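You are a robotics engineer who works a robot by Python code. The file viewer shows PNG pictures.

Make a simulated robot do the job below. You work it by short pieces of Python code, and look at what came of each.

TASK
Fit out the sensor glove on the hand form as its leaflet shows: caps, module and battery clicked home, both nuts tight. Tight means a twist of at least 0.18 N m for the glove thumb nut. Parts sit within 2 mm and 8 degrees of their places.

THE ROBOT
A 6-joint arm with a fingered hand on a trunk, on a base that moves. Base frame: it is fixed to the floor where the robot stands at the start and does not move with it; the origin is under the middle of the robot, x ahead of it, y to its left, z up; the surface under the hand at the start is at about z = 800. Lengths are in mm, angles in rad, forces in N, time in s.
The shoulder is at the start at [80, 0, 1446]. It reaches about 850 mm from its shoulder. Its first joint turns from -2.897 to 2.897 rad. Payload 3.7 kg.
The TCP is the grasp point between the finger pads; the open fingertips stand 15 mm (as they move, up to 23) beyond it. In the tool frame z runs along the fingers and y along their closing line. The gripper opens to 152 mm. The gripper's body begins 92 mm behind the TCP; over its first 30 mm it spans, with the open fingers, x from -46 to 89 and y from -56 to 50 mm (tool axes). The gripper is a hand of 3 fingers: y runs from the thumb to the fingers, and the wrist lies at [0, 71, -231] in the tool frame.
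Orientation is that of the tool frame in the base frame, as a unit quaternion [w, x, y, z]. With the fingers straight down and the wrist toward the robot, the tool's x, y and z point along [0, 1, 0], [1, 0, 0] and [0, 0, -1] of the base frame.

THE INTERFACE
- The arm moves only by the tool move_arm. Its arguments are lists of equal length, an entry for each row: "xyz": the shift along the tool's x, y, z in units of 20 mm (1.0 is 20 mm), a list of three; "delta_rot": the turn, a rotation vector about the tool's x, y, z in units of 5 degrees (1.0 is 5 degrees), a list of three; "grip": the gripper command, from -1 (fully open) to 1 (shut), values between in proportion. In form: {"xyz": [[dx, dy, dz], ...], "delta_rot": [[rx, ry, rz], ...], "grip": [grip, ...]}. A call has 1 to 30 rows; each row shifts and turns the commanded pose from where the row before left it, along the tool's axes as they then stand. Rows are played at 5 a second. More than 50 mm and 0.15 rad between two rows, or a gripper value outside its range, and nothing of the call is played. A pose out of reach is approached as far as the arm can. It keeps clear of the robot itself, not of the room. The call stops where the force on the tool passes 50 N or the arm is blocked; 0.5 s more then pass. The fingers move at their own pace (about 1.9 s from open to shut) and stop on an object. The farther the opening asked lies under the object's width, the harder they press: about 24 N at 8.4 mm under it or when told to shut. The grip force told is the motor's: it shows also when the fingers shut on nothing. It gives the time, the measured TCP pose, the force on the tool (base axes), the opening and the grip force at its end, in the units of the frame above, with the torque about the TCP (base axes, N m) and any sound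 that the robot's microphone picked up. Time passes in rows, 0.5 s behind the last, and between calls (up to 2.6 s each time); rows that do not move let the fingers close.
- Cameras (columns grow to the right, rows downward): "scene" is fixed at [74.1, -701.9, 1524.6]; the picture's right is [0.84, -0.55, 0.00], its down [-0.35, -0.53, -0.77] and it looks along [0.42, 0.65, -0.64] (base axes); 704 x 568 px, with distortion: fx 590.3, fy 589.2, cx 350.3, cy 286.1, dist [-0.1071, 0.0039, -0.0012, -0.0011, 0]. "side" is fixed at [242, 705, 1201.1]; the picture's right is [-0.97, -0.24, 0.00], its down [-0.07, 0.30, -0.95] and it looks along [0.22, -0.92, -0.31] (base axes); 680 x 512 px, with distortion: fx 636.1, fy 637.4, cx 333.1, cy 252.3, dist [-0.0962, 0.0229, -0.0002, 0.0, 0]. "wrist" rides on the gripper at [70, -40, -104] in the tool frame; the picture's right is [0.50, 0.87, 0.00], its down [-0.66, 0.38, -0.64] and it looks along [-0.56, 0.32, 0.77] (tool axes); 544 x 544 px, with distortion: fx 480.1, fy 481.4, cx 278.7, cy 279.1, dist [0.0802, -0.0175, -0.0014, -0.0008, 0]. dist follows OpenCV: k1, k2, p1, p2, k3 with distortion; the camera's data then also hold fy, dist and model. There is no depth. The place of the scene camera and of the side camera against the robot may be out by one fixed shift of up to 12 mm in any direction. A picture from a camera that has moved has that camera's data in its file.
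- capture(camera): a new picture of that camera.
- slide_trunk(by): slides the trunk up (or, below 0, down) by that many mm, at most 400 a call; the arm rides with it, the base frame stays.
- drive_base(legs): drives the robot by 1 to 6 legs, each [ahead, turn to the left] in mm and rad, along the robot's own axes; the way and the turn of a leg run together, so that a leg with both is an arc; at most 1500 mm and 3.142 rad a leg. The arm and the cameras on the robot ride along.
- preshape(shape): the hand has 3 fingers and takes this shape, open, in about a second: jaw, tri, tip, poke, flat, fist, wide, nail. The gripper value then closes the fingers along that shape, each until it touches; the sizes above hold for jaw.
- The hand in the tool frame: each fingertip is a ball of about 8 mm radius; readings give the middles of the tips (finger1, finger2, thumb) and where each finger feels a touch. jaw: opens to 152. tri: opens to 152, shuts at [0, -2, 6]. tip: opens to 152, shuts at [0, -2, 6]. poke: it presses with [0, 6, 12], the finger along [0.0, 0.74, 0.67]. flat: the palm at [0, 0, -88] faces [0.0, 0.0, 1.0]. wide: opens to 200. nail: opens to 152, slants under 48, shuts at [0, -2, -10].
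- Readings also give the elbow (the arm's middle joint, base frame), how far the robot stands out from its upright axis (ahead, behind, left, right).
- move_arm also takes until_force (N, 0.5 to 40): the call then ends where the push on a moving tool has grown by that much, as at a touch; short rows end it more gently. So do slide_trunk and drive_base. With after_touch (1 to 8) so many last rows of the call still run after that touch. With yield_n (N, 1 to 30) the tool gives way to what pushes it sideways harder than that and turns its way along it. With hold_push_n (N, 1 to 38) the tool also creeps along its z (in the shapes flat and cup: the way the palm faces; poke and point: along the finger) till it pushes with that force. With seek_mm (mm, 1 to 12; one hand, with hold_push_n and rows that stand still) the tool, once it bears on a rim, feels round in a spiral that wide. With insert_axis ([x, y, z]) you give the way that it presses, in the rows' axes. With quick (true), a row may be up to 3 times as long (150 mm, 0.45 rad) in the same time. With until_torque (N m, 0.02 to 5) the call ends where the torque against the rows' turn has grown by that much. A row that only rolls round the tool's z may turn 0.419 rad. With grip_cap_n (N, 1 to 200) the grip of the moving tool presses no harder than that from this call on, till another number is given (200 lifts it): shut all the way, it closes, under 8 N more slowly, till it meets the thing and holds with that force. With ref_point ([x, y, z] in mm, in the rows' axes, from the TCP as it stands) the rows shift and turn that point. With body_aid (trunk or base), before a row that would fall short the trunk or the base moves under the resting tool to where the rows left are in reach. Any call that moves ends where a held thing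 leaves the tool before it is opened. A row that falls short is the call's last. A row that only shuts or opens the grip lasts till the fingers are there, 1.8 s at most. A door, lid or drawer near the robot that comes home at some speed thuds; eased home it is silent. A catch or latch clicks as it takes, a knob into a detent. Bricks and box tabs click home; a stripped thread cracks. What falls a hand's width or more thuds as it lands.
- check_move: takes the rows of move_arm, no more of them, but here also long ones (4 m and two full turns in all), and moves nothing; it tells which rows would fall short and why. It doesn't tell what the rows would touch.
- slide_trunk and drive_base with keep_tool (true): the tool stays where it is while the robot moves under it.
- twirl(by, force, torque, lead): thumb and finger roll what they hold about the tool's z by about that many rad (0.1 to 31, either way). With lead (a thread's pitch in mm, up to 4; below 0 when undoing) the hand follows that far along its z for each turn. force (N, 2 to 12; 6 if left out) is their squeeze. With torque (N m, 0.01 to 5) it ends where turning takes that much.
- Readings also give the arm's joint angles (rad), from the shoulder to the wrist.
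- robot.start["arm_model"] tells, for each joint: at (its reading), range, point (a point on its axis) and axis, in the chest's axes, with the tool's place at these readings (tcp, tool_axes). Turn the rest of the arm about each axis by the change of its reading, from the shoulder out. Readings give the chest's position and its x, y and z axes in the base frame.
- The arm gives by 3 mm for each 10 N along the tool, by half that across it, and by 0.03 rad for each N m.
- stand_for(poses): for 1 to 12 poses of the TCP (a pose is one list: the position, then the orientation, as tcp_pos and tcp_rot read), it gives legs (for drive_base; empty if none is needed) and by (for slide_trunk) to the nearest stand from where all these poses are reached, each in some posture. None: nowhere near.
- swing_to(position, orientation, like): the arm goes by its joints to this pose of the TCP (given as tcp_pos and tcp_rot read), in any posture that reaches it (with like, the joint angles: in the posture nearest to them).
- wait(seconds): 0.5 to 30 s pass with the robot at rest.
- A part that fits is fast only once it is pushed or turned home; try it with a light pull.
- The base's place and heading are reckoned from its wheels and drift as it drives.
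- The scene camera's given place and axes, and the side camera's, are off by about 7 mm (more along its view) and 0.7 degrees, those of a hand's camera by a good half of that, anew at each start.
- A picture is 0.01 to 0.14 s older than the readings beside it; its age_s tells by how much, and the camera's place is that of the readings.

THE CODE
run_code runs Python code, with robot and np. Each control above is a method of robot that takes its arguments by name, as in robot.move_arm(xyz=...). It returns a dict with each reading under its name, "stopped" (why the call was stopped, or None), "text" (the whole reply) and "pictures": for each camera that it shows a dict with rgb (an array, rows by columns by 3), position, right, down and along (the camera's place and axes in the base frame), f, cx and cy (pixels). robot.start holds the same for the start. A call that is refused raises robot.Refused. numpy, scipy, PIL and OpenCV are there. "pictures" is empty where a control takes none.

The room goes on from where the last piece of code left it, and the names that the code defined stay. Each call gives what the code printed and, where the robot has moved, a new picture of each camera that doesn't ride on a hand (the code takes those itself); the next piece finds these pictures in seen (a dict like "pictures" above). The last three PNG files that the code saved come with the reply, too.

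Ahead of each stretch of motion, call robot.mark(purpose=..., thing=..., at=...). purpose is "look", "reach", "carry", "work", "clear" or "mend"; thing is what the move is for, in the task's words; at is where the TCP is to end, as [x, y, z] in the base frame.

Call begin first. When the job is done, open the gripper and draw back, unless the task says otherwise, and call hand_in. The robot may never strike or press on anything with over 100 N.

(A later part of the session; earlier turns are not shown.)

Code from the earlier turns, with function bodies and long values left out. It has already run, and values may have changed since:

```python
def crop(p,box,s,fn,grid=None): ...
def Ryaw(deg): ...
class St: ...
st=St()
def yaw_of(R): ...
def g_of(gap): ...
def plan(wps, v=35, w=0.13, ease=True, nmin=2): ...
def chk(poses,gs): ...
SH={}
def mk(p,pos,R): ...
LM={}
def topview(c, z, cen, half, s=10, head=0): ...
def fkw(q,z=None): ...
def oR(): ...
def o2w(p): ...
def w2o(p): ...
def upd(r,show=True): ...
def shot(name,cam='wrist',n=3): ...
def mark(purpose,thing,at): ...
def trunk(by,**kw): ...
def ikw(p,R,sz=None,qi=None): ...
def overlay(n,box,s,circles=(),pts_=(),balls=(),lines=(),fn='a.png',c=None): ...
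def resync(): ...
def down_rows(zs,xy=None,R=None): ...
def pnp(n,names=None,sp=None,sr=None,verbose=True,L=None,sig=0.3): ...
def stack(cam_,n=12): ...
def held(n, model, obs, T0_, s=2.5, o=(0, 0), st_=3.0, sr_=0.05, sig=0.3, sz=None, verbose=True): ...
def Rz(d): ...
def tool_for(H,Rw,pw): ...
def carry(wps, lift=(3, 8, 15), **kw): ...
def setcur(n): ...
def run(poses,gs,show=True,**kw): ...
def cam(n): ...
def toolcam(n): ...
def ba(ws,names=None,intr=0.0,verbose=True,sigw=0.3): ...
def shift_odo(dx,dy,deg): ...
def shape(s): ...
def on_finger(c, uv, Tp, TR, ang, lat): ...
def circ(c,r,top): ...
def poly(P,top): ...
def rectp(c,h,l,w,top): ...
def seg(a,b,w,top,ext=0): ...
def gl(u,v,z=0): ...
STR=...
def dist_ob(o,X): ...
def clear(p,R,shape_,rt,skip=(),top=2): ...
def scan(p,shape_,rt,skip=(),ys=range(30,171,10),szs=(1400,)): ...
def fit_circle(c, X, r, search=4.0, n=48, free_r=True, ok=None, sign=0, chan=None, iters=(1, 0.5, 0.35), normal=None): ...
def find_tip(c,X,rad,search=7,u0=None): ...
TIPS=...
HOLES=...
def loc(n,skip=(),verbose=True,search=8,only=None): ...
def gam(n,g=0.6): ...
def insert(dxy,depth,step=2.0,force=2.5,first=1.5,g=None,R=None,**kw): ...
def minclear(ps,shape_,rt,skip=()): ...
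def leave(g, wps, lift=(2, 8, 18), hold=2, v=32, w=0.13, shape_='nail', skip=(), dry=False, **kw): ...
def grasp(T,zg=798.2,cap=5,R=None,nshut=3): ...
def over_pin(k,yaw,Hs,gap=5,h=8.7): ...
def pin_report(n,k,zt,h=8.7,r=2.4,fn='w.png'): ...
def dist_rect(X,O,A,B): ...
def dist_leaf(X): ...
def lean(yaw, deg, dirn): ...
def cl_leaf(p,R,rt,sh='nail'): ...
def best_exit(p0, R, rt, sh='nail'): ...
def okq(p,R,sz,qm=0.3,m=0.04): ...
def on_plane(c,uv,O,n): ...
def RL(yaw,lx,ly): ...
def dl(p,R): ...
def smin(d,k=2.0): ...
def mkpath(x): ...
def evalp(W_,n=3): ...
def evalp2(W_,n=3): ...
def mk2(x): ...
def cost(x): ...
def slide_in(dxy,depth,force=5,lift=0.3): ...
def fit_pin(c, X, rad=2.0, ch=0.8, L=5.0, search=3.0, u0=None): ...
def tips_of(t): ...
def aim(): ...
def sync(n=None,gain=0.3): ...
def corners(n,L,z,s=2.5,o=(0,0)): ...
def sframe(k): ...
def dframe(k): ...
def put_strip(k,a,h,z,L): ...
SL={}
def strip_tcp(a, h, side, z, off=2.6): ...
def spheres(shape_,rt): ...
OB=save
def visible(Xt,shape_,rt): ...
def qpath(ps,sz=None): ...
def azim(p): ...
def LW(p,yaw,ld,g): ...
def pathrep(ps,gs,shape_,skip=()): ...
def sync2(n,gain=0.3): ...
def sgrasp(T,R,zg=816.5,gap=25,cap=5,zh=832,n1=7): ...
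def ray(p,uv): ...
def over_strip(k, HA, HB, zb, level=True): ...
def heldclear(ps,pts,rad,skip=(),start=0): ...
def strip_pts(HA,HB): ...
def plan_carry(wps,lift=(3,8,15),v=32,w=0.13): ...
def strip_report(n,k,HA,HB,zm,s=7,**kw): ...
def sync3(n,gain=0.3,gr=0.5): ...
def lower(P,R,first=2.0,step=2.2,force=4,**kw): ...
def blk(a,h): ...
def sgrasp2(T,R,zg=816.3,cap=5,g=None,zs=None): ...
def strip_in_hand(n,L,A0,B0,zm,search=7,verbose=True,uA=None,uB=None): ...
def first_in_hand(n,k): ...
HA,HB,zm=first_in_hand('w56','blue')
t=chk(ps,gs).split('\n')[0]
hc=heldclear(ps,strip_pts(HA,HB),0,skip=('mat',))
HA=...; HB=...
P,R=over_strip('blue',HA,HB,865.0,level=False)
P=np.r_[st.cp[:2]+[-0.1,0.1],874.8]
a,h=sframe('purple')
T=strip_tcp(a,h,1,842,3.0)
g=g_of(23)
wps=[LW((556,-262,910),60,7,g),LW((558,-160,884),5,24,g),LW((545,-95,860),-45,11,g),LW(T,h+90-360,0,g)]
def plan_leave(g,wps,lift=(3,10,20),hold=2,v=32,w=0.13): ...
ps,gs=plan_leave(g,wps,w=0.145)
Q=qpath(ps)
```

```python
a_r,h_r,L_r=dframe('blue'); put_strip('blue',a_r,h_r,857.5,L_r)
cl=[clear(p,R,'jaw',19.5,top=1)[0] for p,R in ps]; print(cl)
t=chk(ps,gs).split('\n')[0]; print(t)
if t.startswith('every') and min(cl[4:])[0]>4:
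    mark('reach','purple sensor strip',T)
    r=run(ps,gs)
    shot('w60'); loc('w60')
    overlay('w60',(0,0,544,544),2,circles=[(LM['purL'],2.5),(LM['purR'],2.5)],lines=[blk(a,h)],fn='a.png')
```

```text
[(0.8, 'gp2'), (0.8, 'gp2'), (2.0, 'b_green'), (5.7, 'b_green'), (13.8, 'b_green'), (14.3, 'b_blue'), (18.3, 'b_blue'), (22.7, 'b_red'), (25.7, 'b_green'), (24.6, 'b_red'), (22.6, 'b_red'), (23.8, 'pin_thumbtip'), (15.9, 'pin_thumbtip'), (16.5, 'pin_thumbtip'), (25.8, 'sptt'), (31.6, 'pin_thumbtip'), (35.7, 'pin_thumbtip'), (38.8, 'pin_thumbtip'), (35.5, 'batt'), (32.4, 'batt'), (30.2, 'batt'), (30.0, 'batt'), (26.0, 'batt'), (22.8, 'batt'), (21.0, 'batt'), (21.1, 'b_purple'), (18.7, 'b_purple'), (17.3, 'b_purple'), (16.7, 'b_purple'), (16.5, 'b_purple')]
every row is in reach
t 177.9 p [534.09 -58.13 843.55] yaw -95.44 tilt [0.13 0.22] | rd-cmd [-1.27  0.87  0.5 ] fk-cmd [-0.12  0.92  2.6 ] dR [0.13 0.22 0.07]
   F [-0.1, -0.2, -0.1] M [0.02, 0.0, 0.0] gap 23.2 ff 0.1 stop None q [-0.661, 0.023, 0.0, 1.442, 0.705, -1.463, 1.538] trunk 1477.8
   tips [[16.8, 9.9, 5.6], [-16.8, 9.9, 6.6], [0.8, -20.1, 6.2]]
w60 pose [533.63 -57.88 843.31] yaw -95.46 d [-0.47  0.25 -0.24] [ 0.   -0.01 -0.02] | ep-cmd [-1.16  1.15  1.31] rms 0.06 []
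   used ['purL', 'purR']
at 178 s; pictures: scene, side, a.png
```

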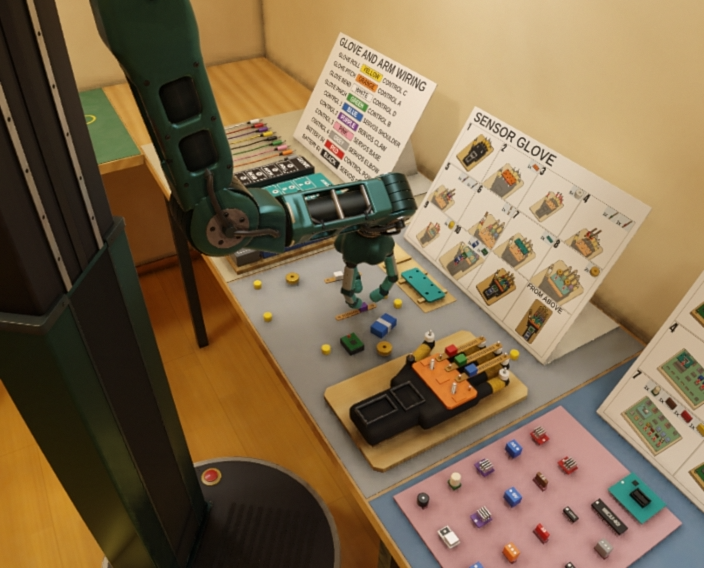

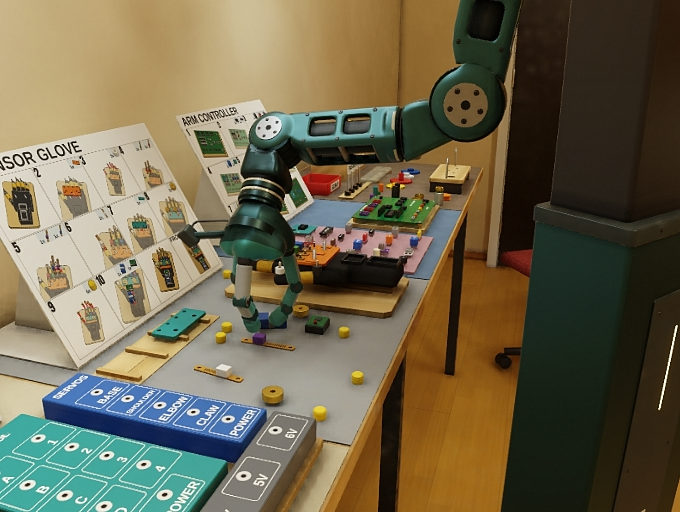

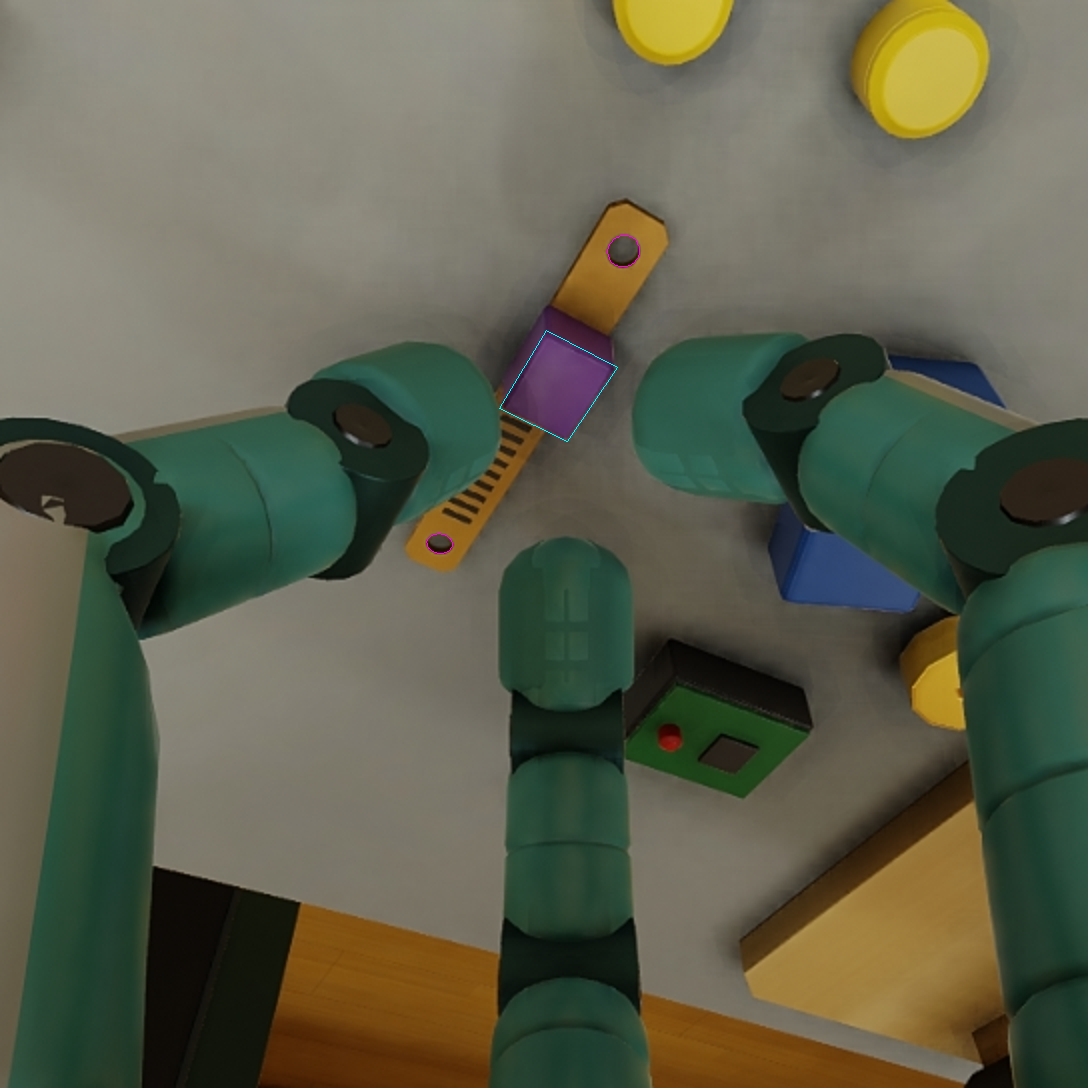

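```python
sync3('w60')
a,h=sframe('purple'); T=strip_tcp(a,h,1,816.3,3.4)
mark('reach','purple sensor strip',T)
r=sgrasp2(T,Ryaw(h+90),zs=[839,833,826,820,817.3,816.3])
shot('w61'); loc('w61',only=['nut1'])
HA,HB,zm=first_in_hand('w61','purple')
for k_n in STR['purple']: HOLES.pop(k_n,None)
OB.pop('s_purple'); OB.pop('b_purple')
sync3('w61'); print(dframe('purple'))
P,R=over_strip('purple',HA,HB,873.5,level=False)
wps=[LW((545,-85,862),-45,12,1),LW((562,-135,886),0,25,1),LW((558,-262,910),60,7,1),(P+[0,5,10],Rz(-3)@R,1),(P,R,1)]
ps,gs=plan_carry(wps,w=0.145); Q=qpath(ps); print(len(ps),Q[:,-1]); print([clear(p,R_,'jaw',15.5,top=1)[0] for p,R_ in ps]); hc=heldclear(ps,strip_pts(HA,HB),0,skip=('mat',)); print(hc)
```

```text
seen-aim [-0.43  1.12  0.93]
t 180.3 p [535.64 -59.39 817.65] yaw -95.44 tilt [0.12 0.11] | rd-cmd [0.66 0.14 0.3 ] fk-cmd [ 1.12 -0.07  2.4 ] dR [0.12 0.11 0.07]
   F [1.0, -0.1, 0.5] M [0.0, 0.03, -0.02] gap 15.6 ff 3.1 stop None q [-0.656, 0.051, 0.0, 1.306, 0.716, -1.384, 1.464] trunk 1477.8
   tips [[13.9, 7.0, 6.1], [-11.7, 6.4, 6.4], [0.7, -17.1, 6.3]]
   >> mean force: [-0.24, -0.14, 0.25]
   >> touch: [[8.6, 3.9, 7.8], [-7.8, 1.8, 7.0], [0.0, -9.8, 5.7]]
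no landmarks
A [20.87 -2.62 16.14] B [-47.34  -5.17  16.16] droop deg 0.02 fit [2.56 0.8 ] [2.54 0.95]
moved [ 0.71  0.61 -0.01] [ 0.76 -1.86 -0.08]
seen-aim [0.84 0.45 1.13]
(array([ 531.98, -336.38,  864.2 ]), np.float64(-3.5151291539357827), np.float64(67.72377022066726))
29 [0.62 0.6  0.58 0.56 0.5  0.42 0.35 0.28 0.22 0.16 0.11 0.08 0.06 0.05 0.06 0.08 0.06 0.03 0.02 0.02 0.04 0.09 0.14 0.22 0.31 0.41 0.52 0.6  0.67]
[(14.5, 'batt'), (16.2, 'batt'), (19.6, 'batt'), (21.1, 'batt'), (23.1, 'batt'), (25.1, 'batt'), (24.1, 'batt'), (23.4, 'batt'), (24.4, 'batt'), (27.2, 'batt'), (31.7, 'batt'), (36.6, 'batt'), (37.1, 'batt'), (39.8, 'batt'), (43.0, 'batt'), (46.3, 'batt'), (51.8, 'pin_thumbtip'), (45.9, 'pin_thumbtip'), (34.2, 'pin_thumbtip'), (22.8, 'pin_thumbtip'), (19.1, 'pin_thumbtip'), (25.5, 'pin_thumbtip'), (24.3, 'b_red'), (25.3, 'b_red'), (24.3, 'b_red'), (23.2, 'b_green'), (20.3, 'b_blue'), (16.0, 'b_blue'), (7.4, 'b_blue')]
[(19.7, 'cap1'), (19.7, 'cap1'), (20.0, 'cap1'), (20.0, 'cap1'), (21.0, 'cap1'), (23.7, 'cap1'), (24.7, 'mod'), (21.2, 'mod'), (18.9, 'batt'), (19.3, 'batt'), (22.2, 'batt'), (26.1, 'batt'), (32.8, 'batt'), (39.5, 'batt'), (32.7, 'thumb'), (25.0, 'sptt'), (18.7, 'pin_thumbtip'), (15.9, 'pin_thumbtip'), (20.0, 'pin_thumbtip'), (20.8, 'pin_thumbtip'), (19.7, 'pin_thumbtip'), (20.9, 'pin_thumbtip'), (24.1, 'pin_thumbtip'), (22.9, 'b_red'), (20.8, 'studA'), (21.6, 'b_green'), (17.5, 'studB'), (14.5, 'studB'), (5.8, 'pin_f4')]
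at 180 s; pictures: scene, side, a.png
```

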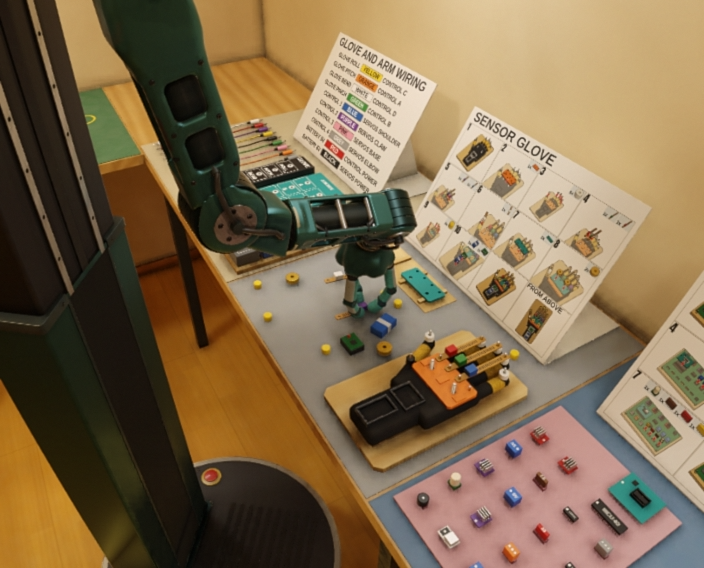

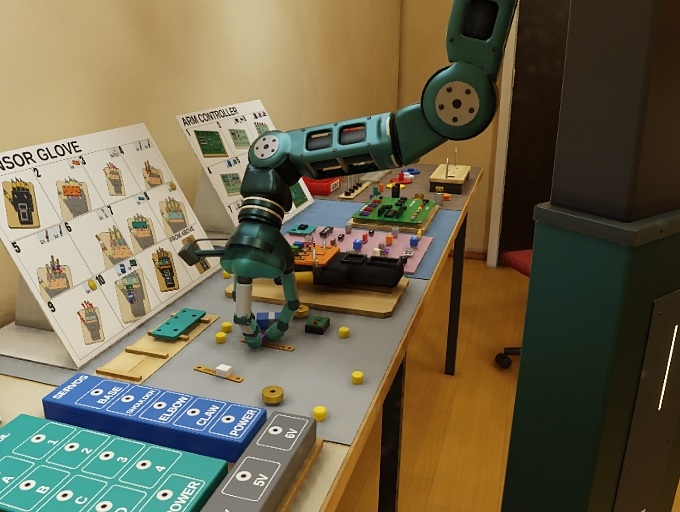

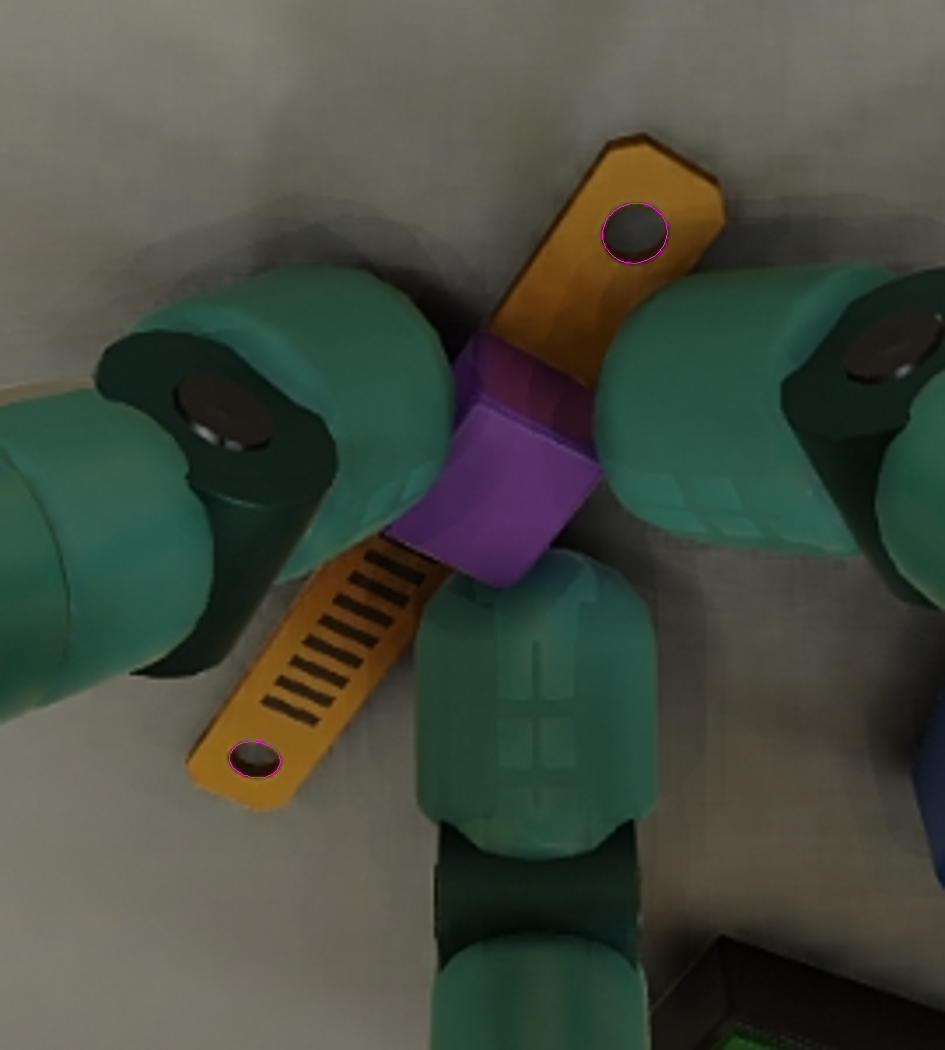

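```python
zm=15.5; HA,HB=strip_in_hand('w61',SL['purple'],HA,HB,zm,search=2.5)
P,R=over_strip('purple',HA,HB,873.5,level=False)
wps=[LW((545,-85,862),-45,12,1),LW((562,-135,886),0,26,1),LW((558,-262,909),60,8,1),(P+[0,5,10],Rz(-3)@R,1),(P,R,1)]
ps,gs=plan_carry(wps,lift=(1,6,14),w=0.145); t=chk(ps,gs).split('\n')[0]; print(t,len(ps))
mark('carry','purple sensor strip',P)
if t.startswith('every'):
    r=run(ps,gs)
    shot('w62'); loc('w62')
    overlay('w62',(0,0,544,544),2,pts_=[LM[k] for k in TIPS],fn='b.png')
    HA2,HB2=strip_report('w62','purple',HA,HB,zm,s=9,search=3)
```

```text
A [21.19 -2.86 15.35] B [-47.02  -5.27  15.83] droop deg 0.40 fit [2.56 0.98] [2.54 1.  ]
every row is in reach 29
t 186.6 p [ 550.66 -334.68  889.1 ] yaw 88.34 tilt [0.   0.11] | rd-cmd [-2.33 -0.74 -0.49] fk-cmd [-2.3  -0.5   0.51] dR [ 0.    0.11 -0.17]
   F [0.6, -0.3, 1.1] M [0.0, 0.01, 0.05] gap 15.9 ff 3.4 stop None q [-0.278, 0.176, 0.0, 1.422, -0.653, -1.339, -1.906] trunk 1477.9
   tips [[13.9, 8.3, 5.5], [-13.5, 7.4, 6.2], [0.3, -15.7, 5.4]]
   >> touch: [[8.3, 4.0, 5.8], [-8.1, 2.9, 5.4], [-0.1, -9.8, 6.3]]
w62 pose [ 551.19 -335.5   888.94] yaw 88.49 d [ 0.52 -0.82 -0.16] [-0.02 -0.01  0.14] | ep-cmd [-1.79 -1.44 -0.15] rms 0.18 []
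   used ['f1', 'f3', 'studB']
A [21.42 -2.28 15.36] B [-46.76  -5.32  15.82] droop deg 0.39 fit [2.56 0.78] [2.54 0.98]
A-pin [-2.3  -0.84  9.42] B-pin [-1.82 -1.52  6.92]
at 187 s; pictures: scene, side, b.png, a.png
```

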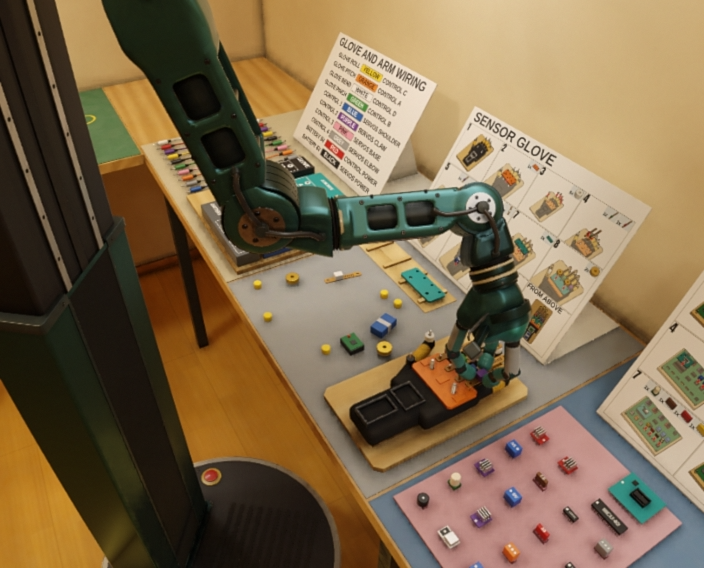

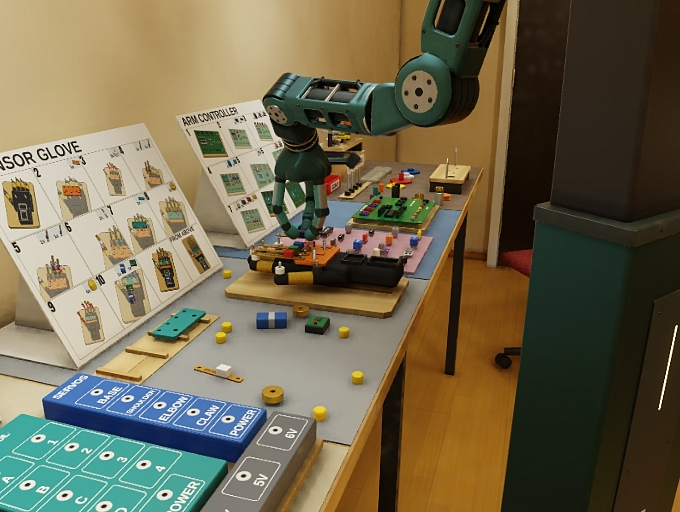

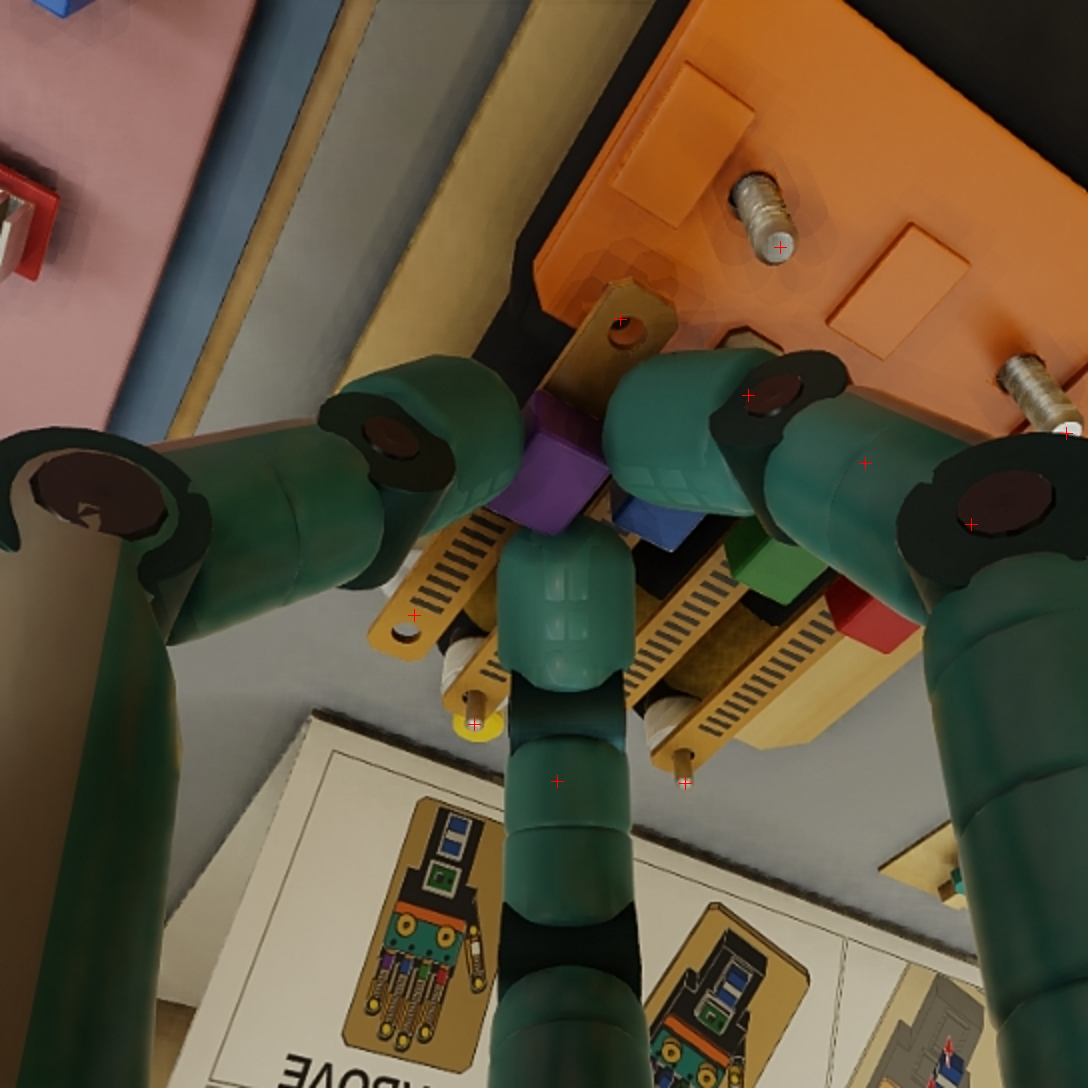

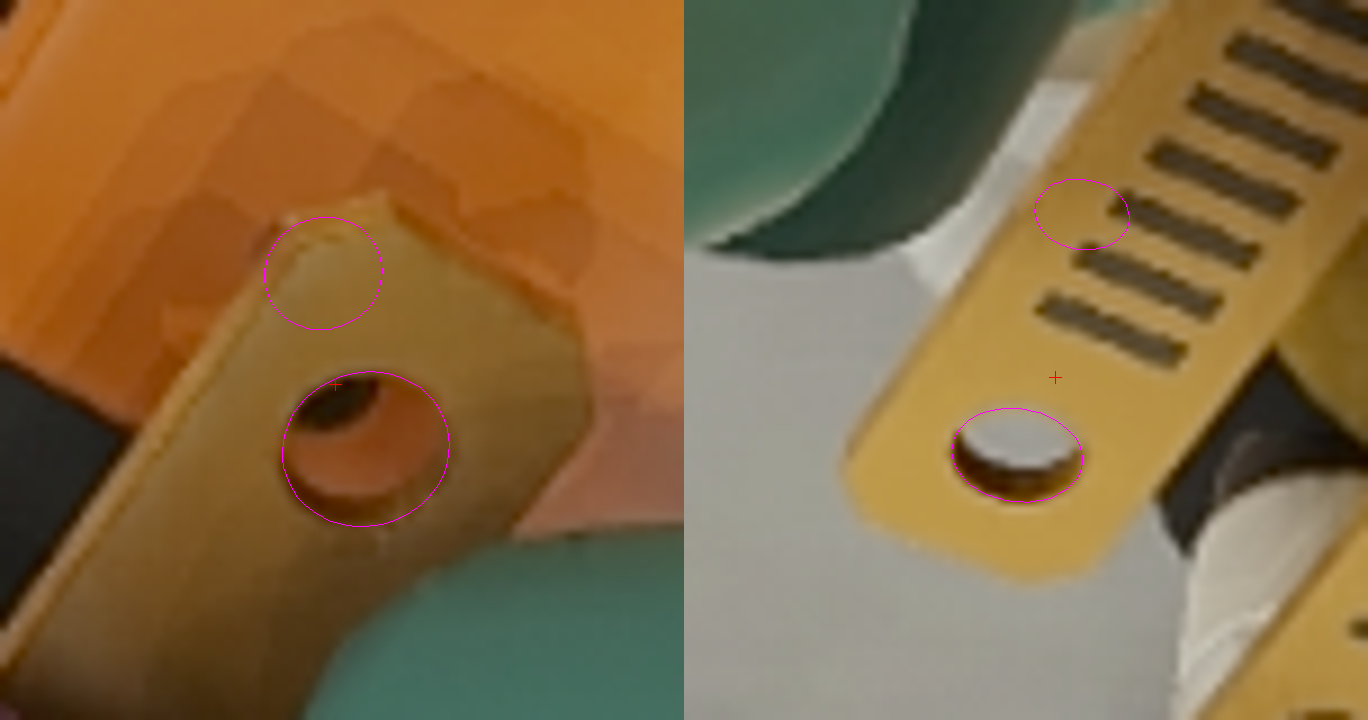

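```python
HA,HB=HA2,HB2
sync3('w62')
P,R=over_strip('purple',HA,HB,864.7,level=False); P=P+[0.05,-0.15,0]; print(P-st.cp,yaw_of(R))
mark('carry','purple sensor strip',P)
r=lower(P,R,first=1.2)
shot('w63'); loc('w63')
HA2,HB2=strip_report('w63','purple',HA,HB,zm,s=9,search=1.5)
```

```text
seen-aim [-1.82 -1.4   0.49]
[ 0.77 -0.08 -8.31] 89.03224262717912
t 188.1 p [ 553.79 -333.65  881.18] yaw 88.80 tilt [-0.11  0.  ] | rd-cmd [-0.16  1.36  0.41] fk-cmd [1.29 0.54 1.37] dR [-0.11  0.   -0.23]
   F [-0.9, -0.3, 0.2] M [0.02, 0.04, -0.01] gap 17.0 ff 3.4 stop None q [-0.283, 0.185, 0.0, 1.379, -0.658, -1.307, -1.885] trunk 1477.9
   tips [[13.9, 8.3, 5.5], [-13.5, 7.4, 6.2], [-1.0, -16.1, 5.7]]
   >> touch: [[9.1, 2.6, 7.3], [-7.9, 3.3, 5.8], [-0.3, -10.6, 5.8]]
w63 pose [ 553.8  -334.23  880.58] yaw 88.62 d [ 0.01 -0.59 -0.6 ] [-0.09  0.12 -0.18] | ep-cmd [0.57 0.36 0.29] rms 0.41 []
   used ['f1', 'f3', 'f4', 'gp4']
A [21.37 -2.4  15.4 ] B [-46.82  -5.18  15.71] droop deg 0.26 fit [2.56 0.52] [2.54 0.4 ]
A-pin [0.35 0.21 1.03] B-pin [ 0.87 -0.05 -1.33]
at 188 s; pictures: scene, side, a.png
```

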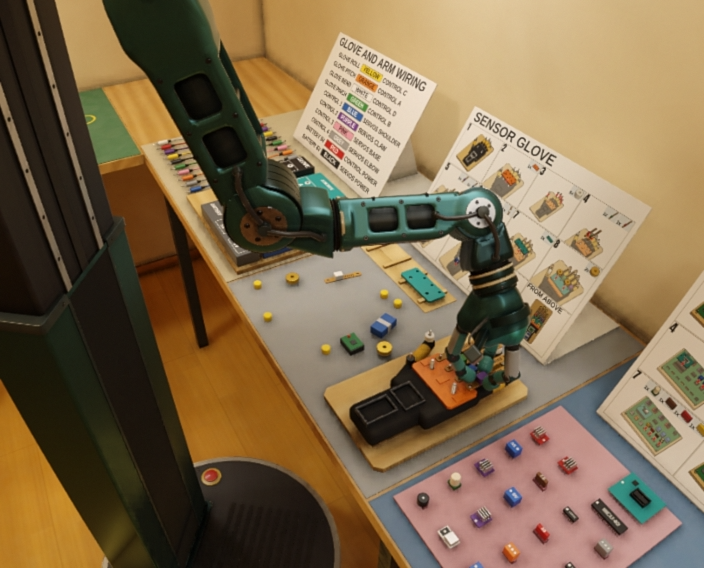

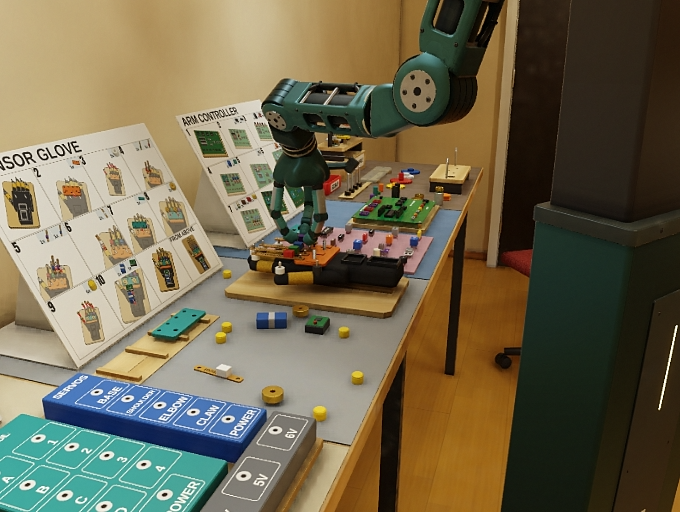

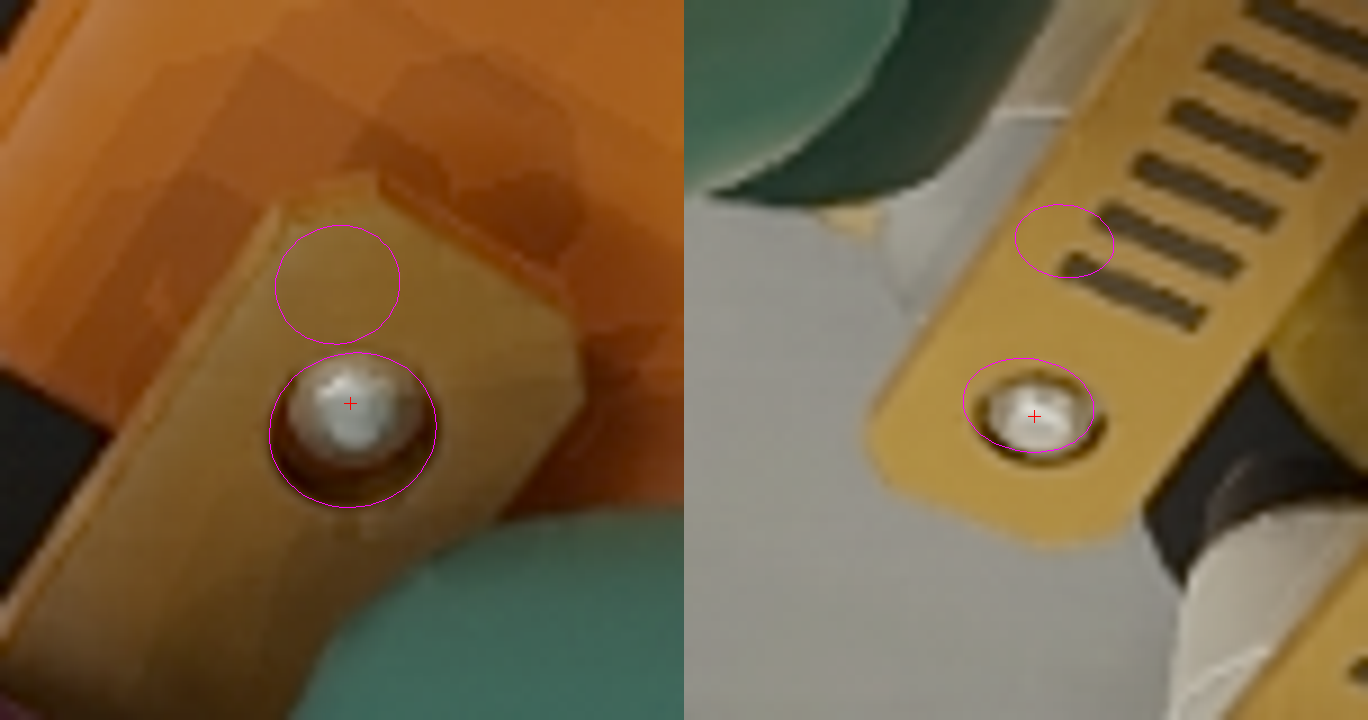

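```python
sync3('w63')
P=np.r_[st.cp[:2]+[-0.35,-0.15],875.4]
mark('carry','purple sensor strip',P)
r=lower(P,st.cR,first=1.4,step=1.6)
shot('w64'); loc('w64'); crop(SH['w64'],(130,100,400,400),3.5,'b.png')
HA2,HB2=strip_report('w64','purple',HA,HB,zm,s=9,search=2)
```

```text
seen-aim [-0.04 -0.04  0.2 ]
t 189.4 p [ 553.28 -335.88  877.26] yaw 88.80 tilt [0. 0.] | rd-cmd [-0.55 -1.88  1.5 ] fk-cmd [ 0.15 -1.17  2.22] dR [ 0.1  -0.06 -0.03]
   F [0.0, 0.5, -0.5] M [0.03, 0.0, 0.02] gap 17.0 ff 4.3 stop None q [-0.279, 0.187, 0.0, 1.361, -0.661, -1.293, -1.878] trunk 1477.8
   tips [[13.9, 8.3, 5.5], [-13.5, 7.4, 6.2], [-1.0, -16.1, 5.7]]
   >> touch: [[9.4, 3.0, 6.6], [-7.9, 3.3, 6.3], [0.0, -10.0, 4.5]]
w64 pose [ 553.43 -334.96  876.21] yaw 88.60 d [ 0.15  0.93 -1.05] [-0.14  0.2  -0.21] | ep-cmd [-0.05 -0.6   0.81] rms 0.44 []
   used ['f1', 'f3', 'f4', 'gp4']
A [21.3  -2.37 15.52] B [-46.91  -4.66  15.46] droop deg -0.05 fit [2.56 0.65] [2.54 0.65]
A-pin [ 0.04 -0.45 -3.43] B-pin [ 0.58 -0.27 -5.52]
at 189 s; pictures: scene, side, b.png, a.png
```

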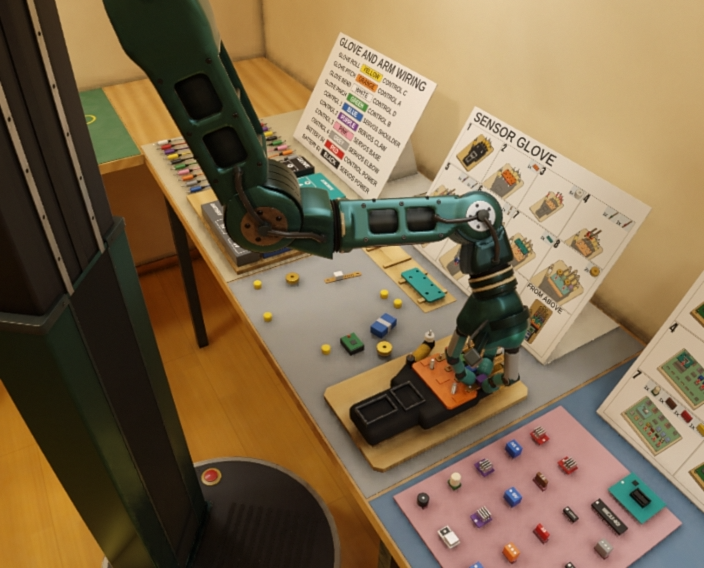

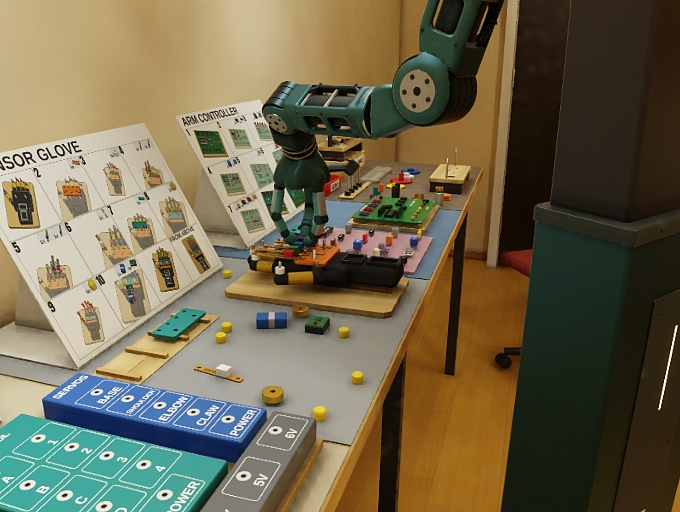

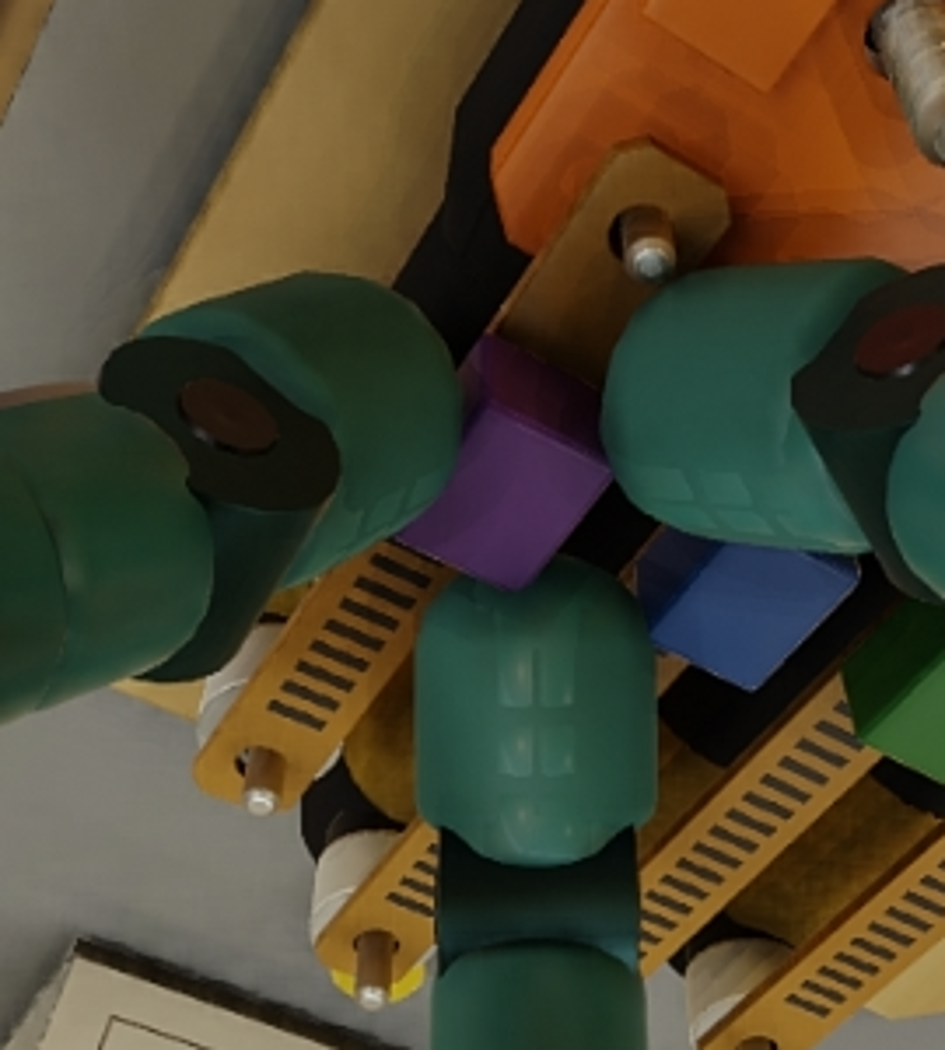

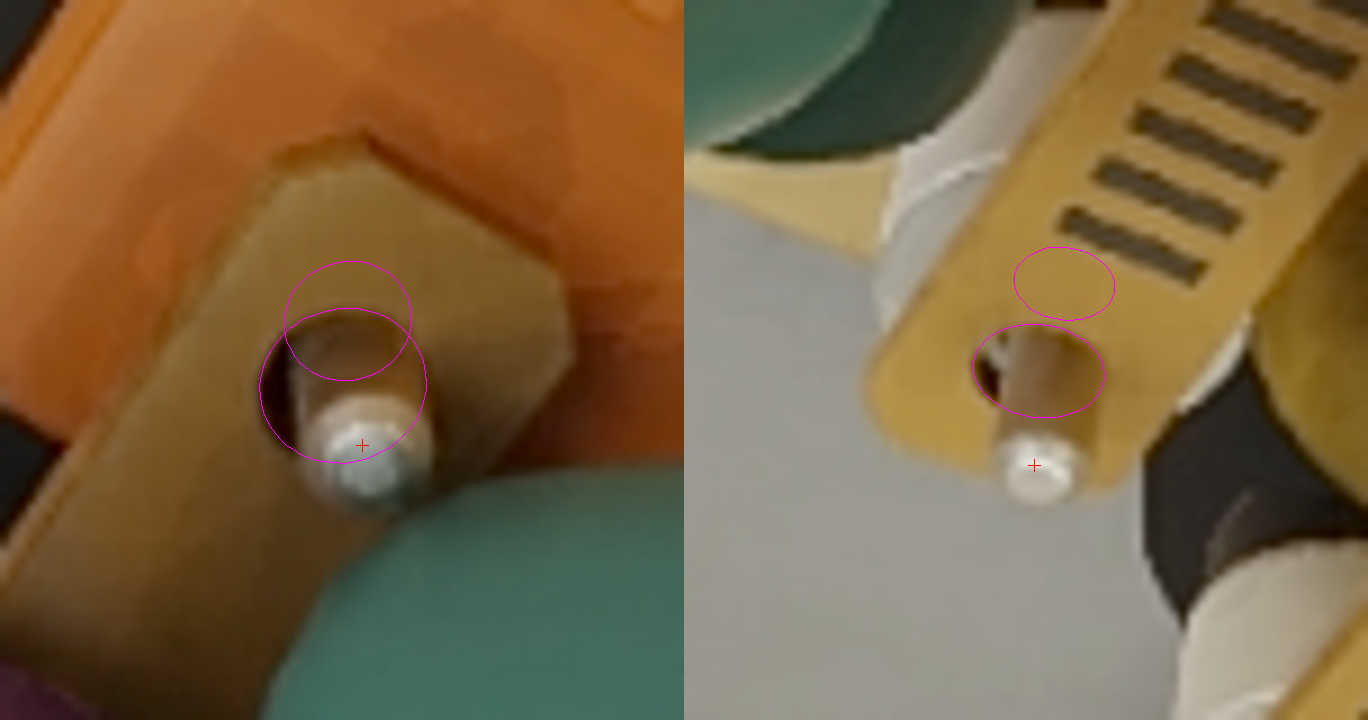

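```python
sync3('w64')
a,h=sframe('white'); T=strip_tcp(a,h,1,842,3.0); g=g_of(23)
wps=[((552,-290,908),Ryaw(87),g),((550,-190,902),Ryaw(84),g),((547,22,858),Ryaw(78),g),(T,Ryaw(h+90),g)]
mark('reach','white sensor strip',T)
r=leave(g,wps,shape_='jaw',lift=(3,10,20))
a_r,h_r,L_r=dframe('purple'); put_strip('purple',a_r,h_r,857.5,L_r)
shot('w65'); loc('w65')
overlay('w65',(0,0,544,544),2,circles=[(LM['whL'],2.5),(LM['whR'],2.5)],lines=[blk(a,h)],fn='a.png')
shot('s11','scene'); crop(SH['s11'],(390,310,530,420),8,'b.png')
```

```text
seen-aim [-0.08 -0.53  0.83]
20 every row is in reach ((0.8, 'b_blue'), 0)
t 194.5 p [544.29  46.63 842.99] yaw 77.90 tilt [-0.11  0.01] | rd-cmd [-3.28  0.61  0.4 ] fk-cmd [-2.66 -0.55  1.58] dR [-0.11  0.01  0.8 ]
   F [0.5, 0.1, 0.1] M [0.02, 0.03, -0.03] gap 22.8 ff 0.2 stop None q [-1.319, 0.375, 0.0, 0.944, -0.473, -1.84, -0.754] trunk 1477.8
   tips [[16.8, 10.1, 5.7], [-17.5, 10.2, 5.7], [-0.1, -19.5, 5.4]]
w65 pose [544.84  46.66 842.59] yaw 77.88 d [ 0.55  0.03 -0.4 ] [ 0.01  0.02 -0.01] | ep-cmd [-2.42  0.06  0.59] rms 0.10 []
   used ['whL', 'whR']
at 195 s; pictures: scene, side, a.png, b.png
```

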